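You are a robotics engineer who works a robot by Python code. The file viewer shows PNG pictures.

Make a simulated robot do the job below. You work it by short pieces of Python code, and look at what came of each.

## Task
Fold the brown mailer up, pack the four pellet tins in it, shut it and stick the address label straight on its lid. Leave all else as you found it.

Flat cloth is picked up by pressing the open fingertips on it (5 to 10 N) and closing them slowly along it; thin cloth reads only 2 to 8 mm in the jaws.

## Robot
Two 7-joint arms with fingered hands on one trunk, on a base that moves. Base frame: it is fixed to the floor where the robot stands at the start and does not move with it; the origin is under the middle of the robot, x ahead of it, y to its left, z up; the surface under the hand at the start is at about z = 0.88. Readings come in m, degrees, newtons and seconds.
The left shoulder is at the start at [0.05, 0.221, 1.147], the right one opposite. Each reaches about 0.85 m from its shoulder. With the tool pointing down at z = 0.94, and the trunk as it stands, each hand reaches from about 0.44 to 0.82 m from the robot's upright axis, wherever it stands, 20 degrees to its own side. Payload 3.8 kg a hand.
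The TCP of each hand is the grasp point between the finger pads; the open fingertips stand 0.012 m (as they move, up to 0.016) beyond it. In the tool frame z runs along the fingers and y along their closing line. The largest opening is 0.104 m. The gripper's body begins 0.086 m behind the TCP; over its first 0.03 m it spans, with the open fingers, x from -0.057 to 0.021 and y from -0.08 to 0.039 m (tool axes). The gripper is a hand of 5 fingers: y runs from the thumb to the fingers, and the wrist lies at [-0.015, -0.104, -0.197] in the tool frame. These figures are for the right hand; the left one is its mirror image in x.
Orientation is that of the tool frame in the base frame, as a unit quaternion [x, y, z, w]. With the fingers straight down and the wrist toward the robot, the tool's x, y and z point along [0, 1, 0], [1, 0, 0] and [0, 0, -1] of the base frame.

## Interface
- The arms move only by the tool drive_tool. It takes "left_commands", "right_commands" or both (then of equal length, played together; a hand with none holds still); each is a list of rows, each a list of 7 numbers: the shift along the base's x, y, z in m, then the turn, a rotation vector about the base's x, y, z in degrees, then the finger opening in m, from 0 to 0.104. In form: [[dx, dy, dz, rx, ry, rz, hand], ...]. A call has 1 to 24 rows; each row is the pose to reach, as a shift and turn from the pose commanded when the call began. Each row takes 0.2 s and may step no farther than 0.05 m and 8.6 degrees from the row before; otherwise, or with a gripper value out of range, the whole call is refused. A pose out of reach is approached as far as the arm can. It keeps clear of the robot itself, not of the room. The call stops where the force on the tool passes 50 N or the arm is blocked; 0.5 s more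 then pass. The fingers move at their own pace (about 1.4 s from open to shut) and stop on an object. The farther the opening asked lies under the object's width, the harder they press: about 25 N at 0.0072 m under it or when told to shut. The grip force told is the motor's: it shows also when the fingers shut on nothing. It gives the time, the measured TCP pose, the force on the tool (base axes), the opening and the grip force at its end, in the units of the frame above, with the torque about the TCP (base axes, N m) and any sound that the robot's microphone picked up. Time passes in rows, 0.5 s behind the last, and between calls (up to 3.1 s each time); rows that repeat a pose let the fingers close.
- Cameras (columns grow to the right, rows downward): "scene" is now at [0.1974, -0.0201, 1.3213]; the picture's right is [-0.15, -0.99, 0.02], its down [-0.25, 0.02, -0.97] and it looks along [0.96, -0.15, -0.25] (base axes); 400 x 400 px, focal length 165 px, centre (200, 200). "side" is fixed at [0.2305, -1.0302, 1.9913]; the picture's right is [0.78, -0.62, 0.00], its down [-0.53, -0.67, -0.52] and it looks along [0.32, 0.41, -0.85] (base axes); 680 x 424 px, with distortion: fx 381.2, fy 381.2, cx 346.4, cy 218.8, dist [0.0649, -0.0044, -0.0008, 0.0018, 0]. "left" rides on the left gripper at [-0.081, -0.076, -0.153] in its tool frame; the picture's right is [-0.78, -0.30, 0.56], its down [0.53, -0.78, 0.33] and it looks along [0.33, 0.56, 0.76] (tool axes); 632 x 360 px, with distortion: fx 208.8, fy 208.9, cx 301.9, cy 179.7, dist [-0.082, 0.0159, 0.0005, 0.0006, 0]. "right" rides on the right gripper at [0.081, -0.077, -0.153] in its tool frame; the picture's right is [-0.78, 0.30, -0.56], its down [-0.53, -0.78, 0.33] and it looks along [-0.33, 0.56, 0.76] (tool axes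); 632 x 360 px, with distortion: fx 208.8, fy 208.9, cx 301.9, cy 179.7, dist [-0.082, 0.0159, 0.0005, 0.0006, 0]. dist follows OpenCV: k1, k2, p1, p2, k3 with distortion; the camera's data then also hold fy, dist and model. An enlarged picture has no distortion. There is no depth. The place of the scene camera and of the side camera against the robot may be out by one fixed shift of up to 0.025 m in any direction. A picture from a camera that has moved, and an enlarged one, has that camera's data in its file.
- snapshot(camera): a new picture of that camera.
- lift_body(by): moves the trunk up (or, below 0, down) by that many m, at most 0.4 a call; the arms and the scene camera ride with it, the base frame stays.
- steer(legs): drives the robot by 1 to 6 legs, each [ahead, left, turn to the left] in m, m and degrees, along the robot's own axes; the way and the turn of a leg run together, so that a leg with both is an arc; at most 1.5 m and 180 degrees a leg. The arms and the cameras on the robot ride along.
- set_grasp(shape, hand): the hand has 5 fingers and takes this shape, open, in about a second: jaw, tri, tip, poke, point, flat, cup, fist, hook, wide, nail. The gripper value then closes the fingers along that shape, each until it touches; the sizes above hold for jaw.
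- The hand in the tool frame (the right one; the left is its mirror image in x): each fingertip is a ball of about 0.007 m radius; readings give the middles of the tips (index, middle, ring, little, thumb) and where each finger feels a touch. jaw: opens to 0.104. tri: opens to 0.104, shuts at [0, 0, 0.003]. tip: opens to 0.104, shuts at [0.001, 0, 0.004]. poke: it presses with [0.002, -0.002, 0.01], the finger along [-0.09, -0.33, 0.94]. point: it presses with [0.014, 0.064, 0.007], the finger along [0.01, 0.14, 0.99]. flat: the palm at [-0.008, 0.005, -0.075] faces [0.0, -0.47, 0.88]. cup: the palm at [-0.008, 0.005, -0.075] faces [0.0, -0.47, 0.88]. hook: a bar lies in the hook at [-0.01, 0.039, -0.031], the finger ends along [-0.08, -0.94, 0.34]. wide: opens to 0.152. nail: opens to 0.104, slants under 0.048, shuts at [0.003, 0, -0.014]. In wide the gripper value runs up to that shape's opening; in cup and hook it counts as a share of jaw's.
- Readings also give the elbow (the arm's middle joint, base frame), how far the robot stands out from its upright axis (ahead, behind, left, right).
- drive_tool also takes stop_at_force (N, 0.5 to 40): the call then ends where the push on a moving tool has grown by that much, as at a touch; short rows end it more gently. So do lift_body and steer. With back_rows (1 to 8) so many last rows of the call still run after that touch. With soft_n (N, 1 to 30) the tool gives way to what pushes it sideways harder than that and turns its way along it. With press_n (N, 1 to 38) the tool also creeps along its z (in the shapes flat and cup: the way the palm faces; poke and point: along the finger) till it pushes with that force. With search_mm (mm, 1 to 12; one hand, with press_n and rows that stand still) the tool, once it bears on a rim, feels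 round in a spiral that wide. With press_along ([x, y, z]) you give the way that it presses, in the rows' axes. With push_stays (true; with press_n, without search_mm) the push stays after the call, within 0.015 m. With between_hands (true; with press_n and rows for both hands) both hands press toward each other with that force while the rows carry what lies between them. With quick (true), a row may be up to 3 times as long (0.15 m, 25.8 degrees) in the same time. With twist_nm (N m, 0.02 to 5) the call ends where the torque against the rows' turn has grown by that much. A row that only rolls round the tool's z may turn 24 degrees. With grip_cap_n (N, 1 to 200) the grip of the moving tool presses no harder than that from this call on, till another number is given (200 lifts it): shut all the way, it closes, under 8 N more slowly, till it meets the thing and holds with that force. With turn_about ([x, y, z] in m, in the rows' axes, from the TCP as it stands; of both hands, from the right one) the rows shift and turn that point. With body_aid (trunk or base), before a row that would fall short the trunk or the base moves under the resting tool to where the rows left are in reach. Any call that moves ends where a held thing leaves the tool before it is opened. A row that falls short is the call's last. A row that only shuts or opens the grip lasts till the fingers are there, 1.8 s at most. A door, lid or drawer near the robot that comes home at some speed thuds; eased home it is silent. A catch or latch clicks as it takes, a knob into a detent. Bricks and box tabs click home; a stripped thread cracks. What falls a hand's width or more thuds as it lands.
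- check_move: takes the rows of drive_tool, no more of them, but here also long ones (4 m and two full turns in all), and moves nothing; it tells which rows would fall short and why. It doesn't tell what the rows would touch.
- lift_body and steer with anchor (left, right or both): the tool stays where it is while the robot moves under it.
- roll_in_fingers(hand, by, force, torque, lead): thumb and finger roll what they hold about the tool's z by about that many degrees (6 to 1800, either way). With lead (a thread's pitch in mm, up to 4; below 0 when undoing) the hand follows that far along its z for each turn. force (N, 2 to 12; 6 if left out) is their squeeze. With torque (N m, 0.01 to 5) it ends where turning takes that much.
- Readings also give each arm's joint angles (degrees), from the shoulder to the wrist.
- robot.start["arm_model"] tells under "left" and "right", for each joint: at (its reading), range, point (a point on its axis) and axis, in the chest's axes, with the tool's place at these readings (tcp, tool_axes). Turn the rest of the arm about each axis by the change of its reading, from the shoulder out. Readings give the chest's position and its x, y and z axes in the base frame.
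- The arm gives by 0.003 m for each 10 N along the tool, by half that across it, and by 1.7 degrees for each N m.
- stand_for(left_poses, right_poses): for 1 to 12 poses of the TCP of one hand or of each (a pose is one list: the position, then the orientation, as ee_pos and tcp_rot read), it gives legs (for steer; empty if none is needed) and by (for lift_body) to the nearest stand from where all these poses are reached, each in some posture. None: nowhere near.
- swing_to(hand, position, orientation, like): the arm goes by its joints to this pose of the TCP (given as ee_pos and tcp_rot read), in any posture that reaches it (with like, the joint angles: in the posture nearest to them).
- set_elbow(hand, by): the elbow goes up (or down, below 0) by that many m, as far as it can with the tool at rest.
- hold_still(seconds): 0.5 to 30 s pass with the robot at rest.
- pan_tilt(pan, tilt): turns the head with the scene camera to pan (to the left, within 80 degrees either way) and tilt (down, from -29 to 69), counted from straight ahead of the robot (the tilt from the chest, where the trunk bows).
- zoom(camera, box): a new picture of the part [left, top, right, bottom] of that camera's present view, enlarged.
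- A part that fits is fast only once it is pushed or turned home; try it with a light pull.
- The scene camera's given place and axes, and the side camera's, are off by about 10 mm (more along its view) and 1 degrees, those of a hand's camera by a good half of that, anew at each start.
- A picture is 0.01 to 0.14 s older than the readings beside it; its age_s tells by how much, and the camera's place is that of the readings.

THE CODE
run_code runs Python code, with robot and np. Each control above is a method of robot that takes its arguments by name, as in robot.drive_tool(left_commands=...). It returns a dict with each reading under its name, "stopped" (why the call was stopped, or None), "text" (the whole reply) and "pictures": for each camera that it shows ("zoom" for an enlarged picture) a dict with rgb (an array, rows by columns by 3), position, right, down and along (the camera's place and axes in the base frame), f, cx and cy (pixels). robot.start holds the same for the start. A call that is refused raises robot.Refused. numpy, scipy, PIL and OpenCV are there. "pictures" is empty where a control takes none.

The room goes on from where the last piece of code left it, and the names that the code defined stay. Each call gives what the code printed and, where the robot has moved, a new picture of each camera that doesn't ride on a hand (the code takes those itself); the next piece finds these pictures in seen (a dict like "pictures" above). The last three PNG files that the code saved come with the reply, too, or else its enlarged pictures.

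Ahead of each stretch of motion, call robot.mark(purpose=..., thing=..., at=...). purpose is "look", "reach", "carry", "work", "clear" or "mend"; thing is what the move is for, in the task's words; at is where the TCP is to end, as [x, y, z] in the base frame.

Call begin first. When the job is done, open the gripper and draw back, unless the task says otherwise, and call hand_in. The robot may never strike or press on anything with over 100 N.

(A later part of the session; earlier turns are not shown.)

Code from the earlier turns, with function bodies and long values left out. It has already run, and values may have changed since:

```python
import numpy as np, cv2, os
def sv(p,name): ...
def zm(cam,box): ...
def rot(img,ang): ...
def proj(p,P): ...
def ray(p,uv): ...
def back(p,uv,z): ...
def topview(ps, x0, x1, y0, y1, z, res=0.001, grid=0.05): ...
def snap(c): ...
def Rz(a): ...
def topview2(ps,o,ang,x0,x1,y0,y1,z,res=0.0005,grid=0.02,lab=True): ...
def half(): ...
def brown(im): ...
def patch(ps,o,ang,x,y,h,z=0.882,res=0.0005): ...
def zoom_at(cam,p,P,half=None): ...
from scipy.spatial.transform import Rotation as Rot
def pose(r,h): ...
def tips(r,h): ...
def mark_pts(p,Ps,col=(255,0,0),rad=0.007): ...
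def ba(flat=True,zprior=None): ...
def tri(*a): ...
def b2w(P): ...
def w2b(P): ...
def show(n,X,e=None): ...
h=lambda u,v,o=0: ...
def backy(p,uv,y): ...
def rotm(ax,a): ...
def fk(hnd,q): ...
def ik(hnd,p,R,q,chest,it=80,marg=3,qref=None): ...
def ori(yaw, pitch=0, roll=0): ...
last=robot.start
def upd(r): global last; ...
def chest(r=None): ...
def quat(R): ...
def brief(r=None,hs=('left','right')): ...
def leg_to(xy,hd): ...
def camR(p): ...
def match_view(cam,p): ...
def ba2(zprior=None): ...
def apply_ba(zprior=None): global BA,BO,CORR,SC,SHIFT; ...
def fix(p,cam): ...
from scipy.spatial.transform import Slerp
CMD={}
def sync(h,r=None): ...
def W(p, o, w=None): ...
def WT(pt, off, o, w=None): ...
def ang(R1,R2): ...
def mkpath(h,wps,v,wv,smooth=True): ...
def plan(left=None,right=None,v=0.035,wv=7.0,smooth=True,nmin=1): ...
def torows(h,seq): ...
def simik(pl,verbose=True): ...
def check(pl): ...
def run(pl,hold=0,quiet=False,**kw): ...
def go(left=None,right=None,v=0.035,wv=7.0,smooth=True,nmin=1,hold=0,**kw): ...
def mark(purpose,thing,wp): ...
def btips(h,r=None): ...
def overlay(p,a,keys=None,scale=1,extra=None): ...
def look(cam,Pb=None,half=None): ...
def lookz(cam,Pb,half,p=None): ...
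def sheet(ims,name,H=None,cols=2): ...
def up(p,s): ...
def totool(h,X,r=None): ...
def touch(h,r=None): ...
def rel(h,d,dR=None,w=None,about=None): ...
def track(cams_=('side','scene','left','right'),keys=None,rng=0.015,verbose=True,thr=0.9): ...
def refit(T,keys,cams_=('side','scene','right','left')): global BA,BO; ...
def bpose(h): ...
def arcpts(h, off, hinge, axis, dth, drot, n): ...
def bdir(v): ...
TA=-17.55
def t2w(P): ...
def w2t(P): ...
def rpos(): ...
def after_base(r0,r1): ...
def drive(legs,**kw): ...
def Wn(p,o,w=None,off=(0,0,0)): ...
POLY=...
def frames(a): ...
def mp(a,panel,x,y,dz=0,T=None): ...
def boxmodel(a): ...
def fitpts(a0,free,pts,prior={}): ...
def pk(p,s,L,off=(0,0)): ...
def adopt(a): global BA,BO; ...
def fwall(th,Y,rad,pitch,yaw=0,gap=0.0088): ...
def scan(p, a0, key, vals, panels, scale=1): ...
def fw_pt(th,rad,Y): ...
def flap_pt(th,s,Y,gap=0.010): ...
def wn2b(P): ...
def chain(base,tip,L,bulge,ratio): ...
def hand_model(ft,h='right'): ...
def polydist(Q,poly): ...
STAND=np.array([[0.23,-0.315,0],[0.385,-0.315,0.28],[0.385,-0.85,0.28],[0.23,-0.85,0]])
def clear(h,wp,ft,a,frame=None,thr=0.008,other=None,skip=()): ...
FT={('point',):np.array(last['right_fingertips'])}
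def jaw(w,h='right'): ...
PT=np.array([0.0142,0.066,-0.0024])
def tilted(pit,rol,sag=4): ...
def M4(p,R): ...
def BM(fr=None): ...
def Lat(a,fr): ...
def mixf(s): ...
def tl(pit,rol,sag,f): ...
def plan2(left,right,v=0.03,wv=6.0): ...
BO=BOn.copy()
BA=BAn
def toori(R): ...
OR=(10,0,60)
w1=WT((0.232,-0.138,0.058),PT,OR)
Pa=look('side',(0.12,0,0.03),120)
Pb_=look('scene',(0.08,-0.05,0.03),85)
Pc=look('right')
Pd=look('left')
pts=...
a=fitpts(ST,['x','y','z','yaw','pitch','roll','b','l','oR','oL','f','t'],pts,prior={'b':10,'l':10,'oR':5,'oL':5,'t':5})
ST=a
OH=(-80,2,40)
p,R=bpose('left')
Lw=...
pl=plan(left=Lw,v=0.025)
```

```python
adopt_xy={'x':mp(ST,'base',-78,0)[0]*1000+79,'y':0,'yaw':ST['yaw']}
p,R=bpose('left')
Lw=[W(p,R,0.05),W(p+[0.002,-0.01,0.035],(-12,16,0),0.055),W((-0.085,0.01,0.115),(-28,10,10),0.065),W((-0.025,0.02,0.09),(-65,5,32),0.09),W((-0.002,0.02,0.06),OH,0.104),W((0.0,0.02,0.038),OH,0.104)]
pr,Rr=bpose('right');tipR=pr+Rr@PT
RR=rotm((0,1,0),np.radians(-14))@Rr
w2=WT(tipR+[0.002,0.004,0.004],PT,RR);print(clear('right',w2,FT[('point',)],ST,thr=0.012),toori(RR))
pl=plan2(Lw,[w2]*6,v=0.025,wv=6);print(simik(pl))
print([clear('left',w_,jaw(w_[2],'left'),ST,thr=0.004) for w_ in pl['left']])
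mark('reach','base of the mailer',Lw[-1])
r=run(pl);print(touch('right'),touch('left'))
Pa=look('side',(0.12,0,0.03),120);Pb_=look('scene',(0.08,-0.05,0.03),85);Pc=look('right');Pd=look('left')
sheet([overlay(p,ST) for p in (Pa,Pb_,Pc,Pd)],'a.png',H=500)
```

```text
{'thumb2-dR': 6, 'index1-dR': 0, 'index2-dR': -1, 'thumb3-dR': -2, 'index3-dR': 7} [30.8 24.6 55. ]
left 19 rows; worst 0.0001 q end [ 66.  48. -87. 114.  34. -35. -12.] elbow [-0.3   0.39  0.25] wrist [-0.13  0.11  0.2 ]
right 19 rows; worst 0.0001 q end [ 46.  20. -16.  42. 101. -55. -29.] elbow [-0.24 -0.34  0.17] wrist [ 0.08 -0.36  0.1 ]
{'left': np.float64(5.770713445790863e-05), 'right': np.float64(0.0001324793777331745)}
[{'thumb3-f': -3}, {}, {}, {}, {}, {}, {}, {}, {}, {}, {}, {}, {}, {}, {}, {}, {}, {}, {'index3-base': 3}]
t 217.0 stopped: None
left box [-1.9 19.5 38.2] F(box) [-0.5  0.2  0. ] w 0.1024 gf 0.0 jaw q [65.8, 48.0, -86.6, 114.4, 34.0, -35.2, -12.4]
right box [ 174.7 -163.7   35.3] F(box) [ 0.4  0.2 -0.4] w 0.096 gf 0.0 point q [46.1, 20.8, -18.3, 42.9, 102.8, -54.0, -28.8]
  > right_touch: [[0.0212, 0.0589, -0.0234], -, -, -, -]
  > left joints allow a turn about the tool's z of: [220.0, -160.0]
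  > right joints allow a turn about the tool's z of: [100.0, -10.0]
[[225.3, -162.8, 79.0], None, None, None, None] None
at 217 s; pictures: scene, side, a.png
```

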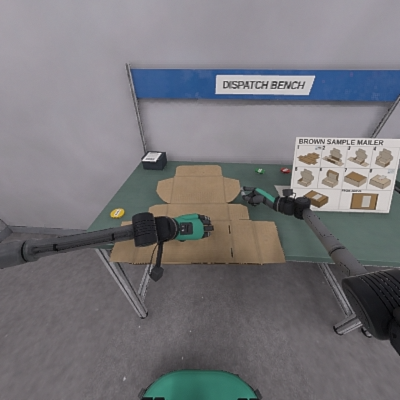

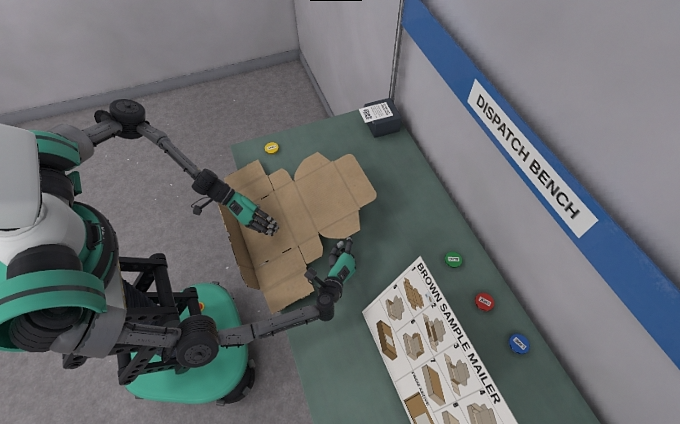

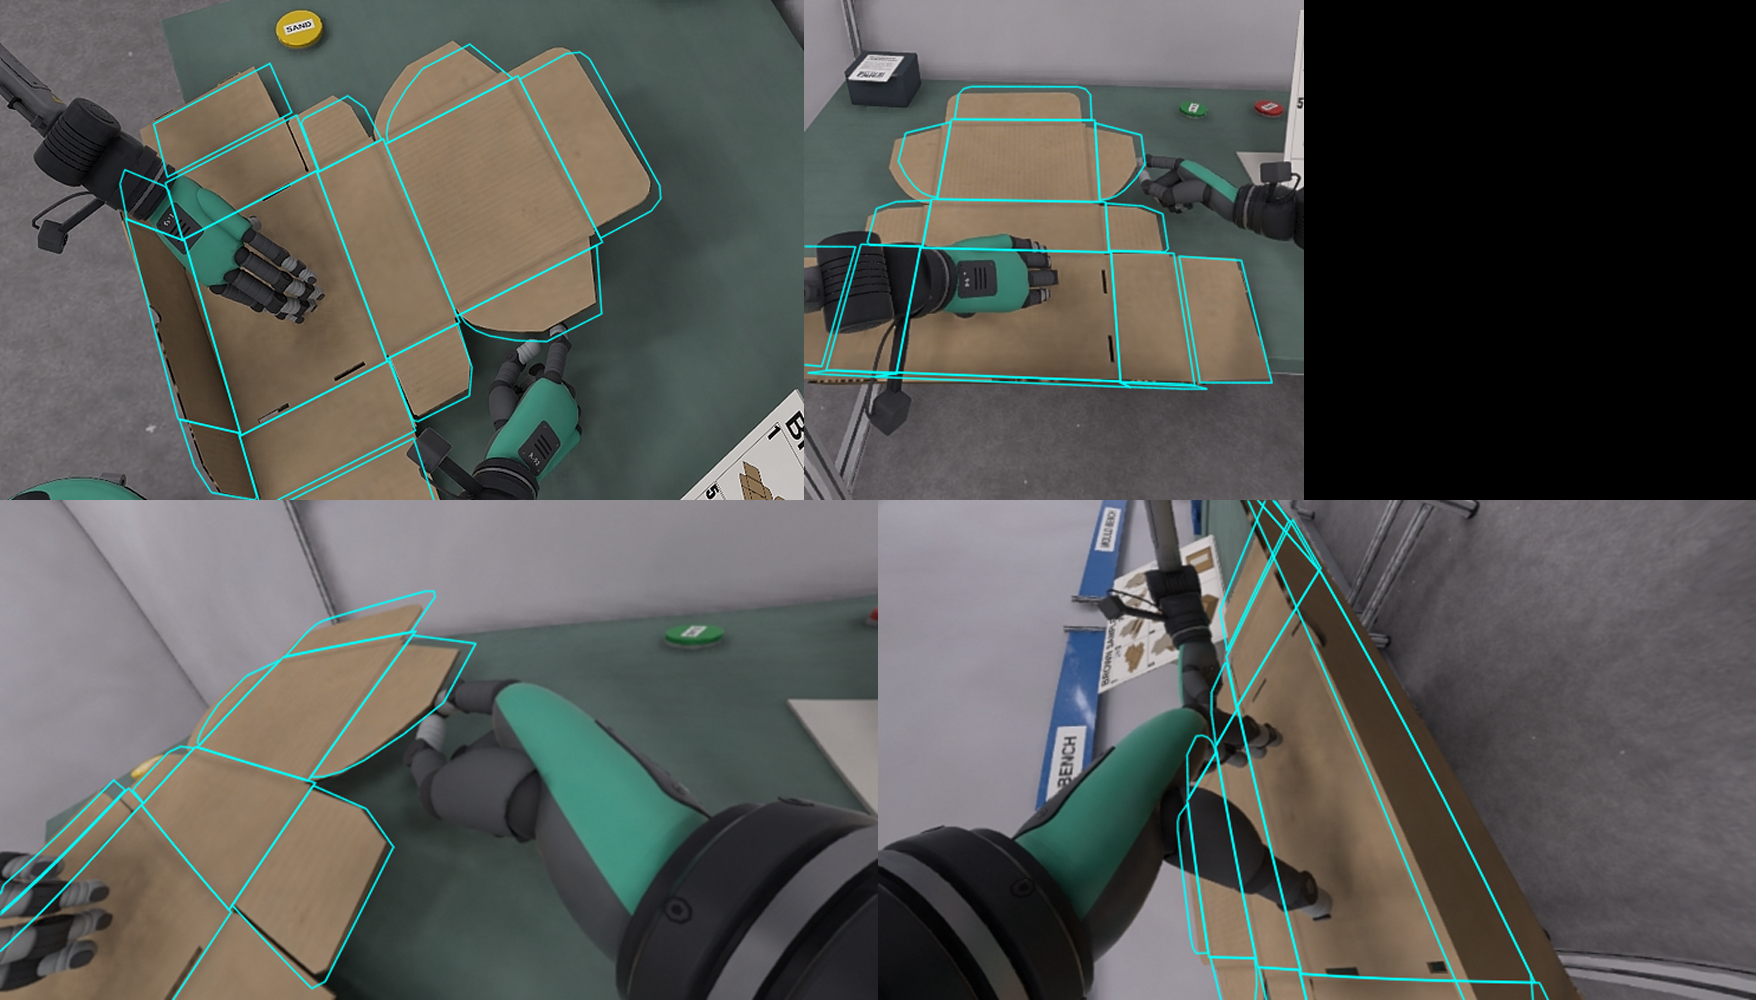

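```python
DN=[0,0,-1]
w3=WT(tipR+[0.002,0.012,-0.002],PT,RR)
mark('work','base of the mailer',W((0.001,0.02,0.012),OH))
pl=plan2([W((0.001,0.02,0.022),OH),W((0.001,0.02,0.0135),OH)],[WT(tipR+[0.002,0.006,0.0],PT,RR),w3],v=0.005)
r=run(pl,quiet=True)
r=go(left=[rel('left',(0,0,-0.002))],hold=4,press_n=20,press_along=DN,push_stays=True);brief(hs=('right',));print(touch('right'),touch('left'),r['left_fingertips'])
Pa=look('side',(0.12,0,0.03),120);Pb_=look('scene',(0.08,-0.05,0.03),85);Pc=look('right');Pd=look('left')
sheet([Pa,Pb_,Pc,Pd],'a.png',H=500)
```

```text
resync left [-1.  -1.   0.2] 1.0
t 220.1 stopped: None
left box [-0.  19.  11.7] F(box) [-1.3  4.3 19.3] w 0.1009 gf 0.1 jaw q [61.4, 46.8, -86.0, 111.1, 28.6, -31.9, -11.0]
  > left_mean force: [0.32, 2.04, 15.61]
  > left_still pressing with: 20
  > left_touch: [[-0.008, 0.0637, 0.0067], -, -, -, [-0.0024, -0.0642, 0.0059]]
  > right_mean force: [-0.17, -0.07, -2.2]
  > right_touch: [[0.02, 0.0576, -0.0216], -, -, -, -]
  > left joints allow a turn about the tool's z of: [220.0, -130.0]
t 220.1 stopped: None
right box [ 172.8 -155.3   29.5] F(box) [ 0.1 -0.2 -2.6] w 0.0001 gf 0.1 point q [46.0, 19.7, -18.3, 41.9, 102.6, -53.4, -29.7]
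  > left_mean force: [0.32, 2.04, 15.61]
  > left_still pressing with: 20
  > left_touch: [[-0.008, 0.0637, 0.0067], -, -, -, [-0.0024, -0.0642, 0.0059]]
  > right_mean force: [-0.17, -0.07, -2.2]
  > right_touch: [[0.02, 0.0576, -0.0216], -, -, -, -]
  > left joints allow a turn about the tool's z of: [220.0, -130.0]
[[222.4, -153.7, 71.0], None, None, None, None] [[8.2, -44.5, 4.0], None, None, None, [-7.9, 82.5, 3.1]] [[-0.0052, 0.0593, 0.0016], [0.0106, 0.0586, 0.0042], [0.0282, 0.0592, -0.0001], [0.0428, 0.057, -0.0185], [0.0017, -0.0604, 0.001]]
at 220 s; pictures: scene, side, a.png
```

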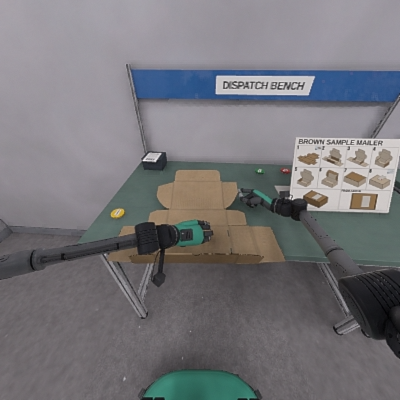

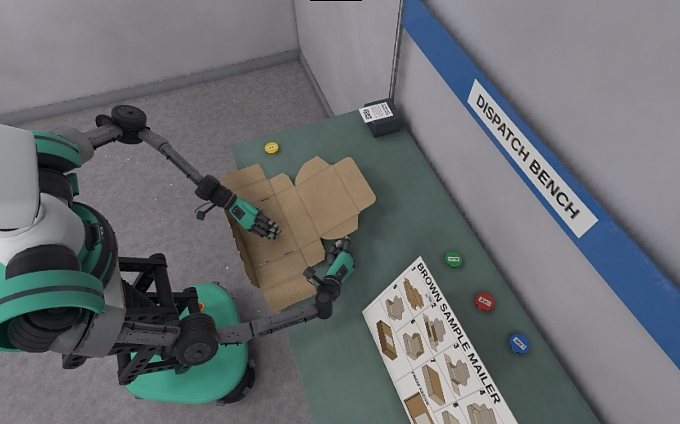

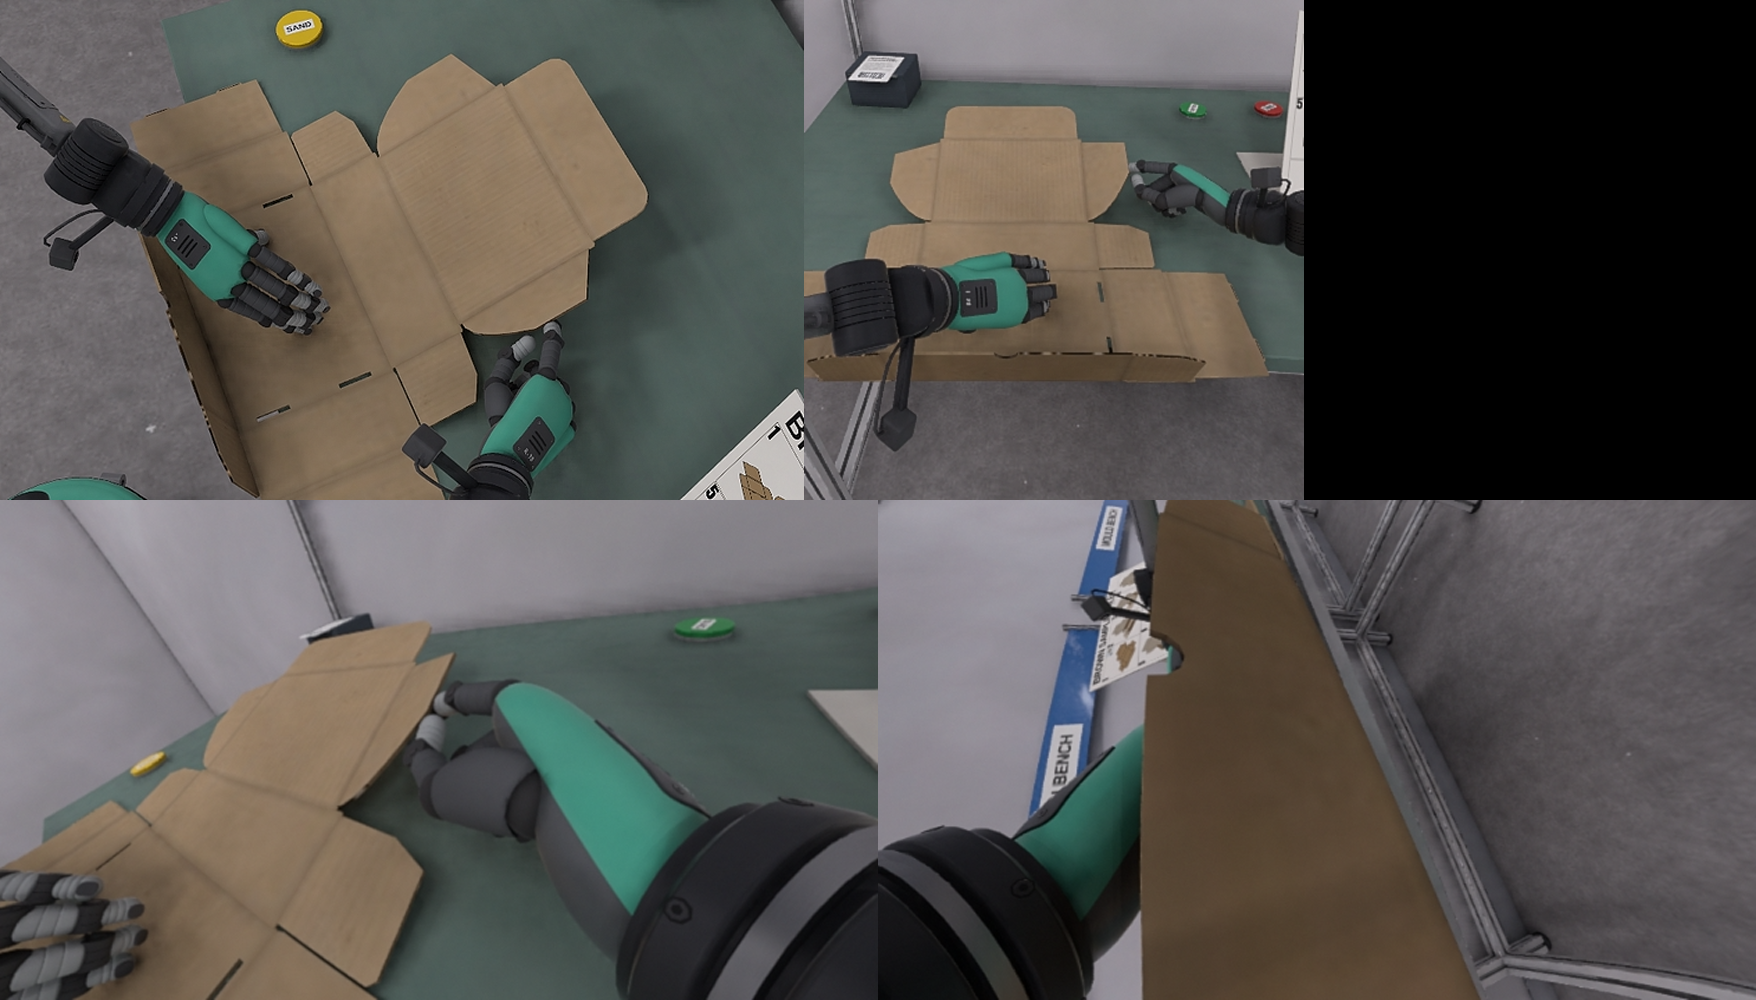

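```python
pts=pk(Pa,500/423,[(263,207,'base',25,115),(292,196,'base',57,115),(340,387,'base',25,-115),(371,374,'base',57,-115),(257,419,'base',-57,-115),(290,408,'base',-25,-115),(587,297,'dR',278,-178),(594,243,'l',308,-111),(450,54,'dL',278,178),(258,80,'iL',72.5,279.5),(132,121,'iL',-72.5,279.5),(476,400,'ebR',137.5,-192),(503,84,'l',308,111)])
pts+=pk(Pc,500/360,[(453,653,'dR',278,-178),(424,871,'ebR',137.5,-192)],(0,500))
pts+=pk(Pb_,1.25,[(1126,143,'dR',278,-178),(895,153,'dL',278,178),(1224,274,'iR',72.5,-279.5),(1266,376,'iR',-72.5,-279.5),(1100,282,'base',57,-115),(1102,302,'base',25,-115),(1080,140,'l',308,-111),(942,139,'l',308,111)],(804,0))
a={'f':70,'b':20,'x':-10,'yaw':4}
a=fitpts(a,['x','y','yaw','b','l','dR','pitch','z'],pts,prior={'pitch':2,'z':2});ST=adopt(a)
print(w2t(BO),BA-TA,'inner wall corners',w2t(b2w(mp(ST,'iL',-72,279))),w2t(b2w(mp(ST,'iR',-72,-279))))
print('index in flap frame',np.linalg.inv(frames(ST)['dR'])@np.r_[btips('right')[0],1],btips('right')[0],btips('left')[[0,4]],toori(bpose('left')[1]))
sheet([overlay(p,ST) for p in (Pa,Pb_,Pc)],'a.png',H=500)
```

```text
{'x': -13.2, 'y': 3.8, 'yaw': 3.8, 'b': 12.1, 'l': 6.2, 'dR': 26.8, 'pitch': 0.4, 'z': 2.2} err [0.8 0.7 1.1 0.7 0.5 1.6 1.8 3.  3.6 0.6 4.  2.4 0.9 1.4 0.7 3.6 0.3 1.2 2.3 2.4 0.7 1.3 3. ]
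[0.0288 0.0688 0.    ] 3.7852287471967845 inner wall corners [-0.0628  0.3463  0.0037] [-0.0254 -0.2183  0.0037]
index in flap frame [ 0.2415 -0.158  -0.0084  1.    ] [ 0.2321 -0.1574  0.0561] [[ 0.0166 -0.0452  0.0095]
 [ 0.0108  0.0746  0.0097]] [-82.9   3.   40.6]
at 220 s; pictures: a.png
```

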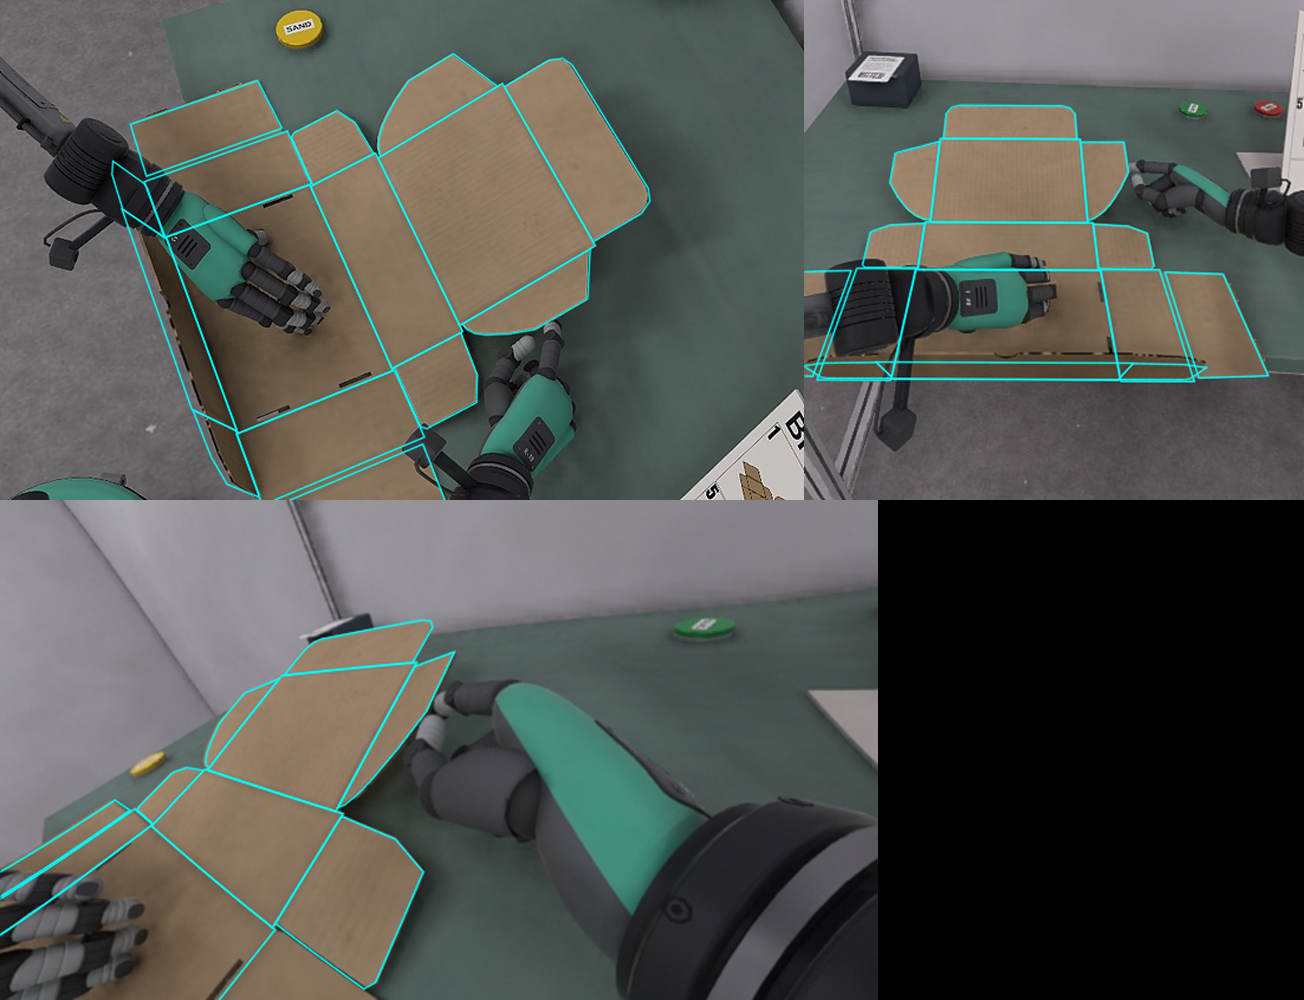

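```python
from scipy.optimize import minimize
HM=hand_model(FT[('point',)],'right')
LH=hand_model(last['left_fingertips'],'left');Lp=pose(last,'left');LW=Lp[0]+LH[0]@Lp[1].T
def flap_wp(a,x,y,Rb,gap=0.0085):
    c=(frames(a)['dR']@np.array([x,y,0.001-gap,1]))[:3];return WT(c,PT,Rb)
def cost(v,a,Rprev,qref,det=False):
    Rb=Rot.from_rotvec(v[:3]).as_matrix()@Rprev;wp=flap_wp(a,v[3],v[4],Rb)
    C_,rad,nm=HM;Wd=wp[0]+C_@wp[1].T;Q=w2b(Wd);M=boxmodel(a);pen=0;isidx=np.char.startswith(nm,'index')
    for k in('dR','l','b','ebR','oR','iR','f','efR'):
        d=polydist(Q,M[k])-rad;m=np.where(isidx&(k=='dR'),-0.001,0.006);pen+=(np.maximum(m-d,0)**2).sum()
    Tq=w2t(Wd);pen+=(np.maximum(0.008-(Tq[:,2]-rad),0)**2).sum()+(np.maximum(0.02-(polydist(Tq,STAND)-rad),0)**2).sum()
    ch=chest();j6=ch[1].T@(wp[0]+wp[1]@np.array([-0.0135,-0.1056,-0.1968])-ch[0]);reach=np.linalg.norm(j6-[0.0397,-0.2211,0])
    lever=-v[4]-0.1125
    c=pen*1e5+(max(reach-0.595,0)*1000)**2*0.2+np.sum(np.degrees(v[:3])**2)*0.004+((lever-0.036)*1000)**2*0.05+((v[3]-0.243)*1000)**2*0.003
    return (wp,Rb,reach,pen) if det else c
Rprev=bpose('right')[1];v=np.array([0,0,0,0.243,-0.152]);PATH=[]
for b_,l_,d_ in [(18,6,26),(30,6,24),(45,6,22),(60,5,20),(75,5,19),(90,4,18),(105,3,17),(120,2,17)]:
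    a={'f':70,'b':b_,'l':l_,'dR':d_}
    sc=np.array([0.1,0.1,0.1,0.01,0.01]);x0=np.r_[0,0,0,v[3:]]
    s=minimize(lambda u:cost(x0+u*sc,a,Rprev,None),np.zeros(5),method='Powell',options={'maxfev':500,'xtol':0.03,'ftol':0.01});v=x0+s.x*sc
    wp,Rb,reach,pen=cost(v,a,Rprev,None,True);Rprev=Rb;PATH.append((a,wp))
    print(b_,toori(Rb),np.round(v[3:],3),round(reach,3),clear('right',wp,FT[('point',)],a,thr=0.005))
```

```text
18 [32.1 26.  55. ] [ 0.227 -0.15 ] 0.594 {'index3-dR': 0, 'index1-dR': 4, 'index2-dR': -1}
30 [33.7 27.  56.6] [ 0.228 -0.15 ] 0.575 {'index3-dR': 0, 'index1-dR': 3, 'index2-dR': -1}
45 [30.7 24.4 58.8] [ 0.231 -0.15 ] 0.54 {'thumb3-dR': 5, 'index3-dR': 0, 'index1-dR': 3, 'index2-dR': -2}
60 [29.3 22.3 60.6] [ 0.243 -0.149] 0.508 {'index3-dR': 0, 'index1-dR': 2, 'index2-dR': -1}
75 [29.3 22.3 60.6] [ 0.243 -0.148] 0.468 {'index3-dR': 0, 'index1-dR': 2, 'index2-dR': 0}
90 [28.8 23.  60.4] [ 0.243 -0.149] 0.426 {'index3-dR': 0, 'index1-dR': 2, 'index2-dR': 1}
105 [28.7 27.3 59.9] [ 0.243 -0.149] 0.382 {'index3-dR': 0, 'index1-dR': 1, 'index2-dR': 0}
120 [31.1 36.6 59.3] [ 0.243 -0.149] 0.351 {'index3-dR': 0, 'index1-dR': 0, 'index2-dR': -1}
at 220 s; pictures: none, as the robot has not moved
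```

```python
wps=[w_ for a,w_ in PATH[:4]]
mark('work','back wall of the mailer',wps[-1])
pl=plan(right=wps,v=0.011,wv=3);simik(pl)
r=run(pl,hold=1);print(touch('right'),r['left_wrist_force'])
a=PATH[3][0]
Pa=look('side',(0.08,0,0.08),120);Pb_=look('scene',(0.08,-0.05,0.1),85);Pc=look('right')
sheet([overlay(p,a) for p in (Pa,Pb_,Pc)],'a.png',H=500)
```

```text
right 13 rows; worst 0.0002 q end [ 30.  34. -17.  81. 102. -53.  -2.] elbow [-0.32 -0.39  0.15] wrist [ 0.   -0.36  0.18]
t 223.4 stopped: None
right box [  89.7 -164.3  121.8] F(box) [ 1.7 -1.5 -2.1] w 0.0001 gf 0.1 point q [30.1, 34.9, -17.4, 81.7, 102.0, -52.9, -1.2]
  > left_still pressing with: 20
  > left_touch: [[-0.0102, 0.0636, 0.0074], -, -, -, [-0.0049, -0.0675, 0.0064]]
  > right_touch: [[0.0189, 0.0616, 0.0029], -, -, -, -]
  > right joints allow a turn about the tool's z of: [140.0, -60.0]
[[144.7, -143.5, 148.2], None, None, None, None] [1.0, 0.0, 22.2]
at 224 s; pictures: scene, side, a.png
```

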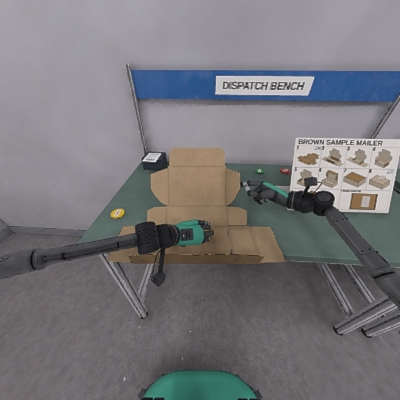

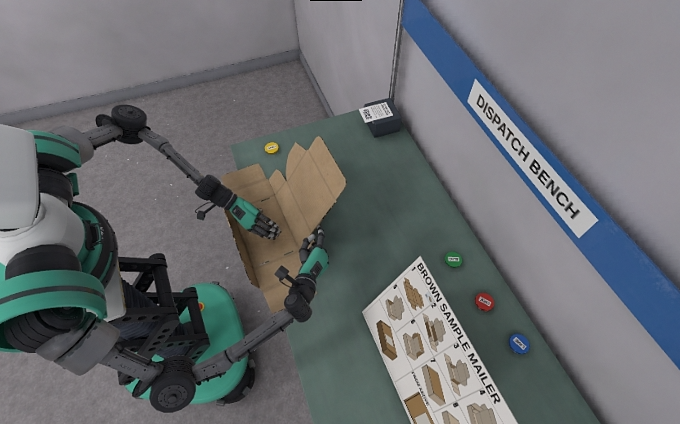

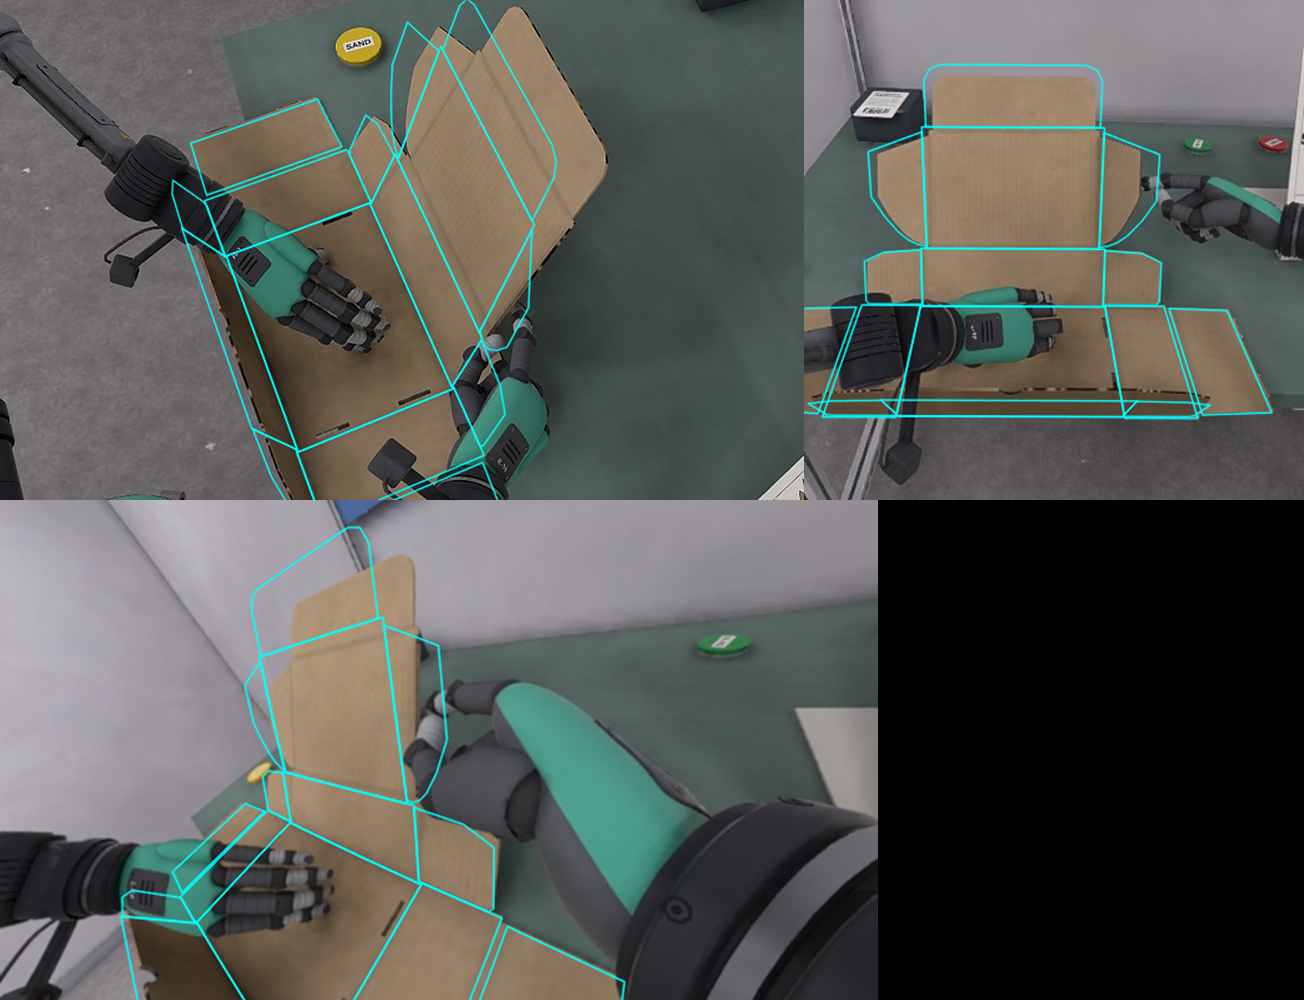

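```python
pts=pk(Pa,500/423,[(441,27,'dL',278,178),(478,50,'l',308,111),(574,219,'l',308,-111),(374,116,'ebL',137.5,192),(484,339,'b',155,-118.5)])
pts+=pk(Pb_,1.25,[(1141,150,'dR',278,-178),(1141,188,'dR',222,-178),(877,153,'dL',278,178),(1099,129,'l',308,-111),(929,129,'l',308,111),(1160,264,'ebR',137.5,-192),(865,262,'ebL',137.5,192)],(804,0))
pts+=pk(Pc,500/360,[(498,839,'ebR',137.5,-192),(419,628,'l',308,-111)],(0,500))
a=fitpts({'f':75,'b':54,'dR':50},['b','l','dR'],pts);ST=a
print('index in flap frame',np.linalg.inv(frames(ST)['dR'])@np.r_[btips('right')[0],1],'in lid frame',np.linalg.inv(frames(ST)['l'])@np.r_[btips('right')[0],1])
r=upd(robot.hold_still(seconds=0.5));brief(hs=('right',))
Pe=lookz('scene',btips('right')[0],22);Pf_=lookz('side',btips('right')[0],40)
sheet([overlay(p,ST) for p in (Pa,Pb_,Pf_,Pe)],'a.png',H=500)
```

```text
{'b': 54.6, 'l': -3.2, 'dR': 50.8} err [2.2 1.6 5.1 3.9 4.4 3.1 7.5 0.3 2.6 1.5 2.6 2.1 4.1 0.8]
index in flap frame [ 0.2365 -0.1598 -0.0064  1.    ] in lid frame [ 0.2365 -0.1481  0.0329  1.    ]
t 224.0 stopped: None
right box [  89.8 -164.1  122. ] F(box) [ 1.7 -0.9 -1.2] w 0.0001 gf 0.1 point q [30.2, 34.9, -17.4, 81.6, 102.1, -52.9, -1.3]
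  > left_mean force: [0.7, -0.2, 21.36]
  > left_still pressing with: 20
  > left_touch: [[-0.0098, 0.0626, 0.0077], -, -, -, [-0.0045, -0.0656, 0.006]]
  > right_mean force: [1.01, -1.54, -1.94]
  > right_touch: [[0.0172, 0.0622, 0.0031], -, -, -, -]
at 225 s; pictures: scene, side, a.png
```

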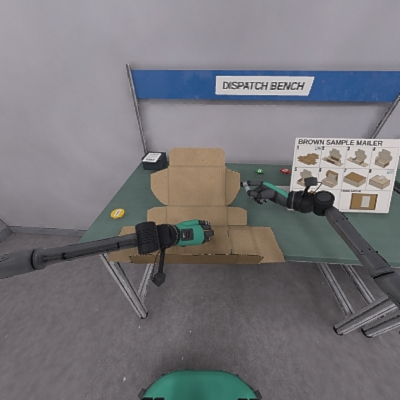

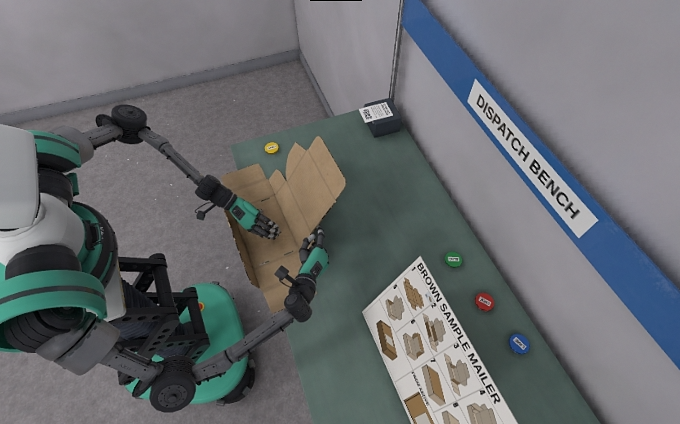

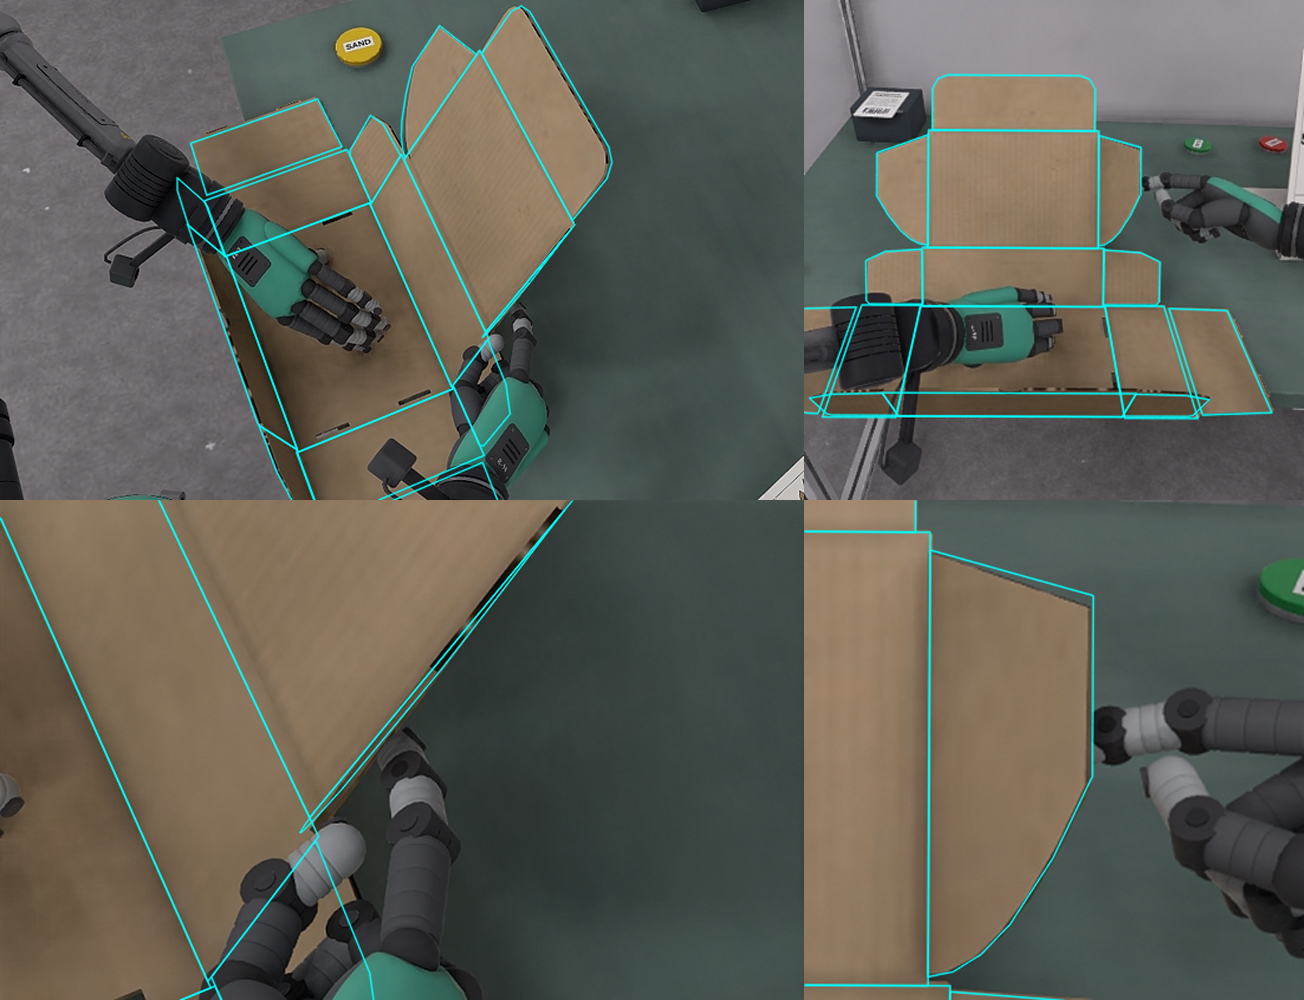

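```python
cL=np.linalg.inv(frames(ST)['l'])@np.r_[btips('right')[0],1]
R0r=bpose('right')[1]
wps=[];As=[]
for b_,rot_ in [(68,0),(82,2),(96,5),(110,10),(123,15)]:
    a=dict(ST);a.update(b=b_,l=-2);c=(frames(a)['l']@cL)[:3]
    wp=WT(c,PT,rotm((0,1,0),np.radians(-rot_))@R0r);wps.append(wp);As.append(a)
    print(b_,clear('right',wp,FT[('point',)],a,thr=0.006,other=('left',list(pose(last,'left')),last['left_fingertips'])),clear('left',list(pose(last,'left')),last['left_fingertips'],a,thr=0.006,skip=('index3','thumb3')))
pl=plan(right=wps,v=0.012,wv=3);simik(pl)
```

```text
68 {'index3-dR': -2} {}
82 {'index3-dR': -2} {}
96 {'index3-dR': -2} {}
110 {'index3-dR': -2} {}
123 {'index3-dR': -2} {'little3-b': -7, 'little2-b': -3, 'ring3-b': 5, 'little3-l': -5, 'little2-l': -5, 'little1-l': -3, 'palm-l': -1}
right 17 rows; worst 0.0 q end [-15.  34.   4. 113. 112. -46. -28.] elbow [-0.51 -0.4   0.11] wrist [-0.18 -0.36  0.11]
at 225 s; pictures: none, as the robot has not moved
```

```python
import time
names=['b2w','w2b','t2w','w2t','Rz','rotm','ori','toori','quat','bdir','upd','pose','tips','btips','bpose','touch','totool','brief','chest','sync','rpos','W','WT','rel','arcpts','fwall','plan','plan2','simik','check','run','go','mark','leg_to','drive','ik','fk','snap','zm','look','lookz','proj','ray','back','tri','topview2','overlay','mark_pts','sheet','track','refit','scan','pk','fitpts','frames','mp','boxmodel','hand_model','jaw','clear','adopt']
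print(POLY)
print(last['text'])
a=look('side',(0.08,0,0.05),0.33); b=look('scene',(0.08,0,0.05),0.33)
sheet([a,b],'s.png',H=500)
```

```text
{'base': [(-78, -121), (78, -121), (78, 121), (-78, 121)], 'f': [(-78, -118.5), (-154.5, -118.5), (-154.5, 118.5), (-78, 118.5)], 'b': [(78, -118.5), (155, -118.5), (155, 118.5), (78, 118.5)], 'l': [(155, -111), (308, -111), (308, 111), (155, 111)], 't': [(308, -106), (362, -106), (375, -99), (380, -86), (380, 86), (375, 99), (362, 106), (308, 106)], 'efL': [(-80.5, 118.5), (-80.5, 188), (-85, 192), (-137.5, 192), (-149.5, 167), (-153, 118.5)], 'ebL': [(80.5, 118.5), (80.5, 188), (85, 192), (137.5, 192), (149.5, 167), (153, 118.5)], 'dL': [(158, 111), (160, 122), (166, 134), (176, 146), (197, 163), (222, 178), (278, 178), (302, 111)], 'oL': [(-79.5, 121), (-79.5, 198.5), (79.5, 198.5), (79.5, 121)], 'iL': [(-75.5, 204.5), (-72.5, 279.5), (72.5, 279.5), (75.5, 204.5)], 'efR': [(-80.5, -118.5), (-80.5, -188), (-85, -192), (-137.5, -192), (-149.5, -167), (-153, -118.5)], 'ebR': [(80.5, -118.5), (80.5, -188), (85, -192), (137.5, -192), (149.5, -167), (153, -118.5)], 'dR': [(158, -111), (160, -122), (166, -134), (176, -146), (197, -163), (222, -178), (278, -178), (302, -111)], 'oR': [(-79.5, -121), (-79.5, -198.5), (79.5, -198.5), (79.5, -121)], 'iR': [(-75.5, -204.5), (-72.5, -279.5), (72.5, -279.5), (75.5, -204.5)]}
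t: 224.0
left_ee_pos: [0.4176, -0.3276, 0.893]
left_tcp_rot: [0.934, -0.066, 0.347, 0.045]
left_wrist_force: [1.1, 0.6, 21.5]
left_mean force: [0.7, -0.2, 21.36]
left_still pressing with: 20
left_torque: [-0.2, 0.03, 0.14]
left_gripper_width: 0.0965
left_gripper_force: 0.1
left_shape: jaw
left_fingertips: [[-0.0059, 0.0583, 0.0026], [0.0106, 0.0586, 0.0042], [0.0282, 0.0592, -0.0001], [0.0428, 0.057, -0.0185], [0.0005, -0.0599, 0.0009]]
left_touch: [[-0.0098, 0.0626, 0.0077], -, -, -, [-0.0045, -0.0656, 0.006]]
left_joint angles: [61.6, 46.6, -86.1, 111.0, 28.8, -31.7, -11.3]
left_elbow: [0.2373, 0.1117, 1.1191]
right_ee_pos: [0.4474, -0.5187, 1.0013]
right_tcp_rot: [0.593, 0.615, 0.43, -0.291]
right_wrist_force: [1.4, -1.3, -1.2]
right_mean force: [1.01, -1.54, -1.94]
right_torque: [0.01, 0.12, -0.06]
right_gripper_width: 0.0001
right_gripper_force: 0.1
right_shape: point
right_fingertips: [[0.0141, 0.0626, -0.0001], [-0.0103, -0.0076, -0.0571], [-0.0242, -0.0102, -0.0623], [-0.0376, -0.0103, -0.0671], [0.0187, 0.0312, -0.0268]]
right_touch: [[0.0172, 0.0622, 0.0031], -, -, -, -]
right_joint angles: [30.2, 34.9, -17.4, 81.6, 102.1, -52.9, -1.3]
right_elbow: [-0.0068, -0.6455, 1.0282]
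trunk travel left (down, up): [-0.306, 0.15]
robot x, y, heading: [-0.073, -0.2383, -14.0]
stands out: [0.641, 0.333, 0.478, 0.452]
chest position: [-0.0872, -0.234, 1.2352]
chest axes: [[0.9688, -0.2407, -0.0591], [0.2411, 0.9705, 0.0004], [0.0573, -0.0146, 0.9983]]
head pan, tilt: [-0.1, 35.9]
at 225 s; pictures: s.png
```

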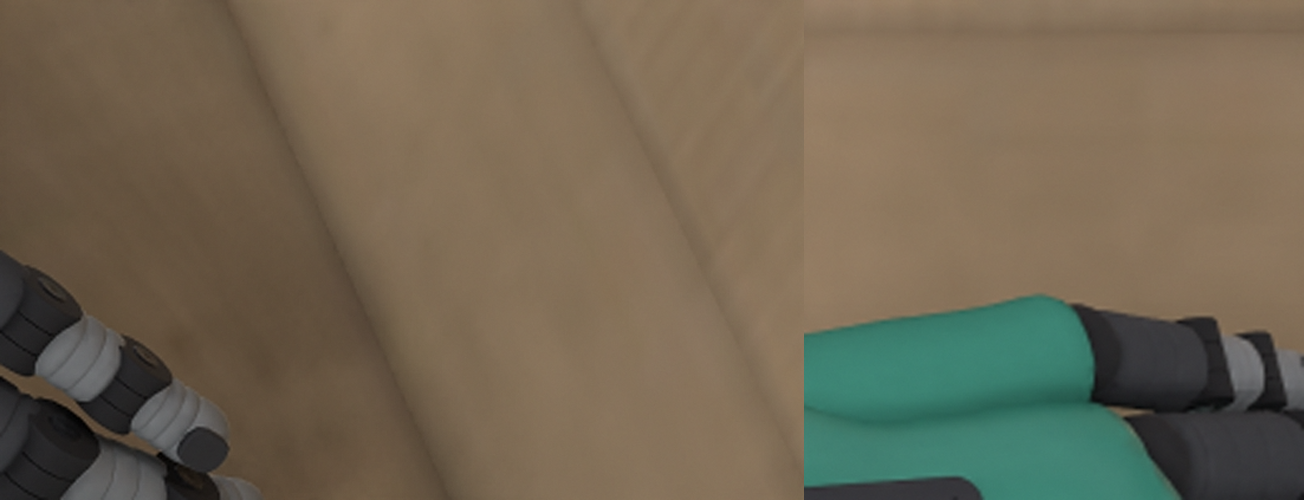

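```python
a=look('side',(0.08,0,0.05),130); b=look('scene',(0.08,0,0.05),120)
sheet([overlay(a,ST),overlay(b,ST)],'s.png',H=500)
for wp,A in zip(wps,As):
    print(A['b'],np.round(w2b(wp[0])*1000),toori(Rz(-BA)@wp[1]), clear('left',CMD['left'],last['left_fingertips'],A), clear('right',wp,FT[('point',)],A,other=('left',CMD['left'],last['left_fingertips'])))
```

```text
68 [  49. -163.  132.] [29.3 22.3 60.6] {'thumb3-base': -1, 'index3-base': -1, 'thumb3-bench': 1, 'index3-bench': 1} {'index2-dR': 6, 'index3-dR': -2}
82 [  11. -163.  133.] [32.3 25.7 59.6] {'thumb3-base': -1, 'index3-base': -1, 'thumb3-bench': 1, 'index3-bench': 1} {'index2-dR': 7, 'index3-dR': -2}
96 [ -25. -163.  123.] [36.4 30.5 57.9] {'thumb3-base': -1, 'index3-base': -1, 'thumb3-bench': 1, 'index3-bench': 1} {'index2-dR': 7, 'index3-dR': -2}
110 [ -58. -163.  102.] [42.2 37.4 54.7] {'thumb3-base': -1, 'index3-base': -1, 'thumb3-bench': 1, 'index3-bench': 1} {'index2-dR': 8, 'index3-dR': -2}
123 [ -83. -163.   76.] [46.9 43.4 51.2] {'thumb3-base': -1, 'index3-base': -1, 'little3-b': -5, 'little2-b': -3, 'ring3-b': 7, 'little3-l': -4, 'little2-l': -4, 'little1-l': -1, 'palm-l': 0, 'thumb3-bench': 1, 'index3-bench': 1} {'index3-dR': -2}
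at 225 s; pictures: s.png
```

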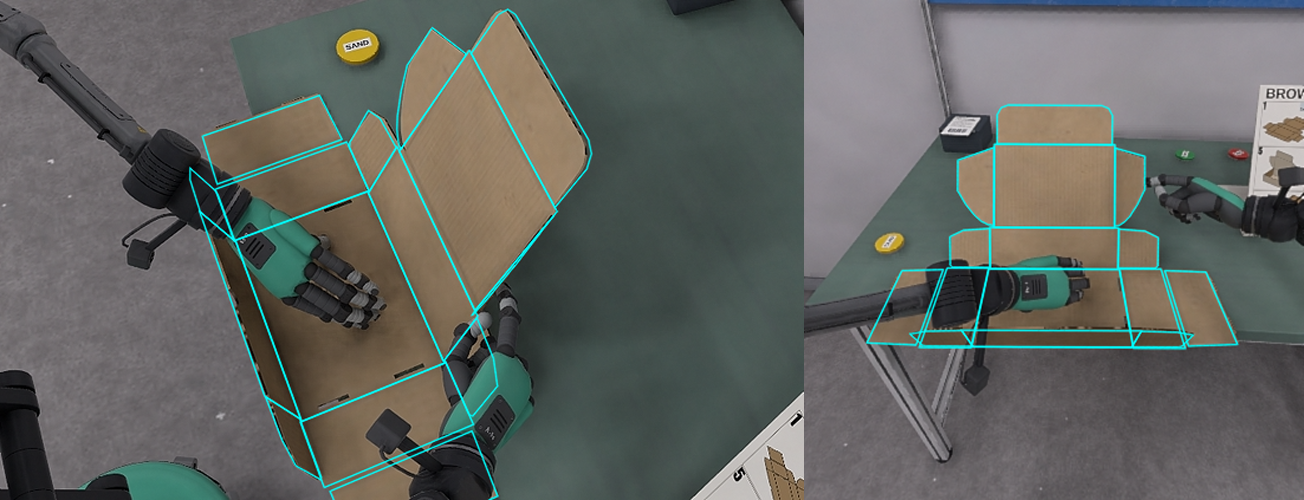

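```python
def lerpw(a,b,s): return [a[0]*(1-s)+b[0]*s,Slerp([0,1],Rot.from_matrix([a[1],b[1]]))(s).as_matrix(),a[2]]
wps_b=wps[:4]+[lerpw(wps[3],wps[4],8/13)]
pl=plan(right=wps_b,v=0.022,wv=5)
simik(pl)
mark('work','back wall of the mailer',wps_b[-1])
r=run(pl,hold=1)
brief(hs=('left',))
print(touch('right'),touch('left'))
A=dict(ST,b=118,l=-2)
a=look('side',(0.0,0,0.08),130); b=look('scene',(0.0,0,0.08),150)
sheet([overlay(a,A),overlay(b,A)],'s.png',H=500)
```

```text
right 9 rows; worst 0.0 q end [-13.  36.   3. 113. 111. -45. -23.] elbow [-0.5  -0.41  0.12] wrist [-0.17 -0.36  0.12]
t 227.9 stopped: None
right box [ -72.5 -165.8   88.8] F(box) [ 0.  -1.8  0.6] w 0.0001 gf 0.1 point q [-12.8, 36.4, 3.4, 113.9, 110.7, -45.0, -22.2]
  > left_still pressing with: 20
  > left_touch: [[-0.0109, 0.061, 0.0084], -, -, -, [-0.0045, -0.066, 0.0073]]
  > right_touch: [[0.0156, 0.06, 0.0046], -, -, -, -]
  > right joints allow a turn about the tool's z of: [20.0, -160.0]
t 227.9 stopped: None
left box [13.9 12.1 14.1] F(box) [ 1.1 -1.6 19.3] w 0.0948 gf 0.0 jaw q [61.8, 46.7, -86.2, 111.1, 29.2, -31.5, -11.6]
  > left_still pressing with: 20
  > left_touch: [[-0.0109, 0.061, 0.0084], -, -, -, [-0.0045, -0.066, 0.0073]]
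  > right_touch: [[0.0156, 0.06, 0.0046], -, -, -, -]
  > right joints allow a turn about the tool's z of: [20.0, -160.0]
[[-25.0, -145.2, 123.1], None, None, None, None] [[16.2, -49.5, 3.3], None, None, None, [10.0, 77.5, 2.8]]
at 231 s; pictures: scene, side, s.png
```

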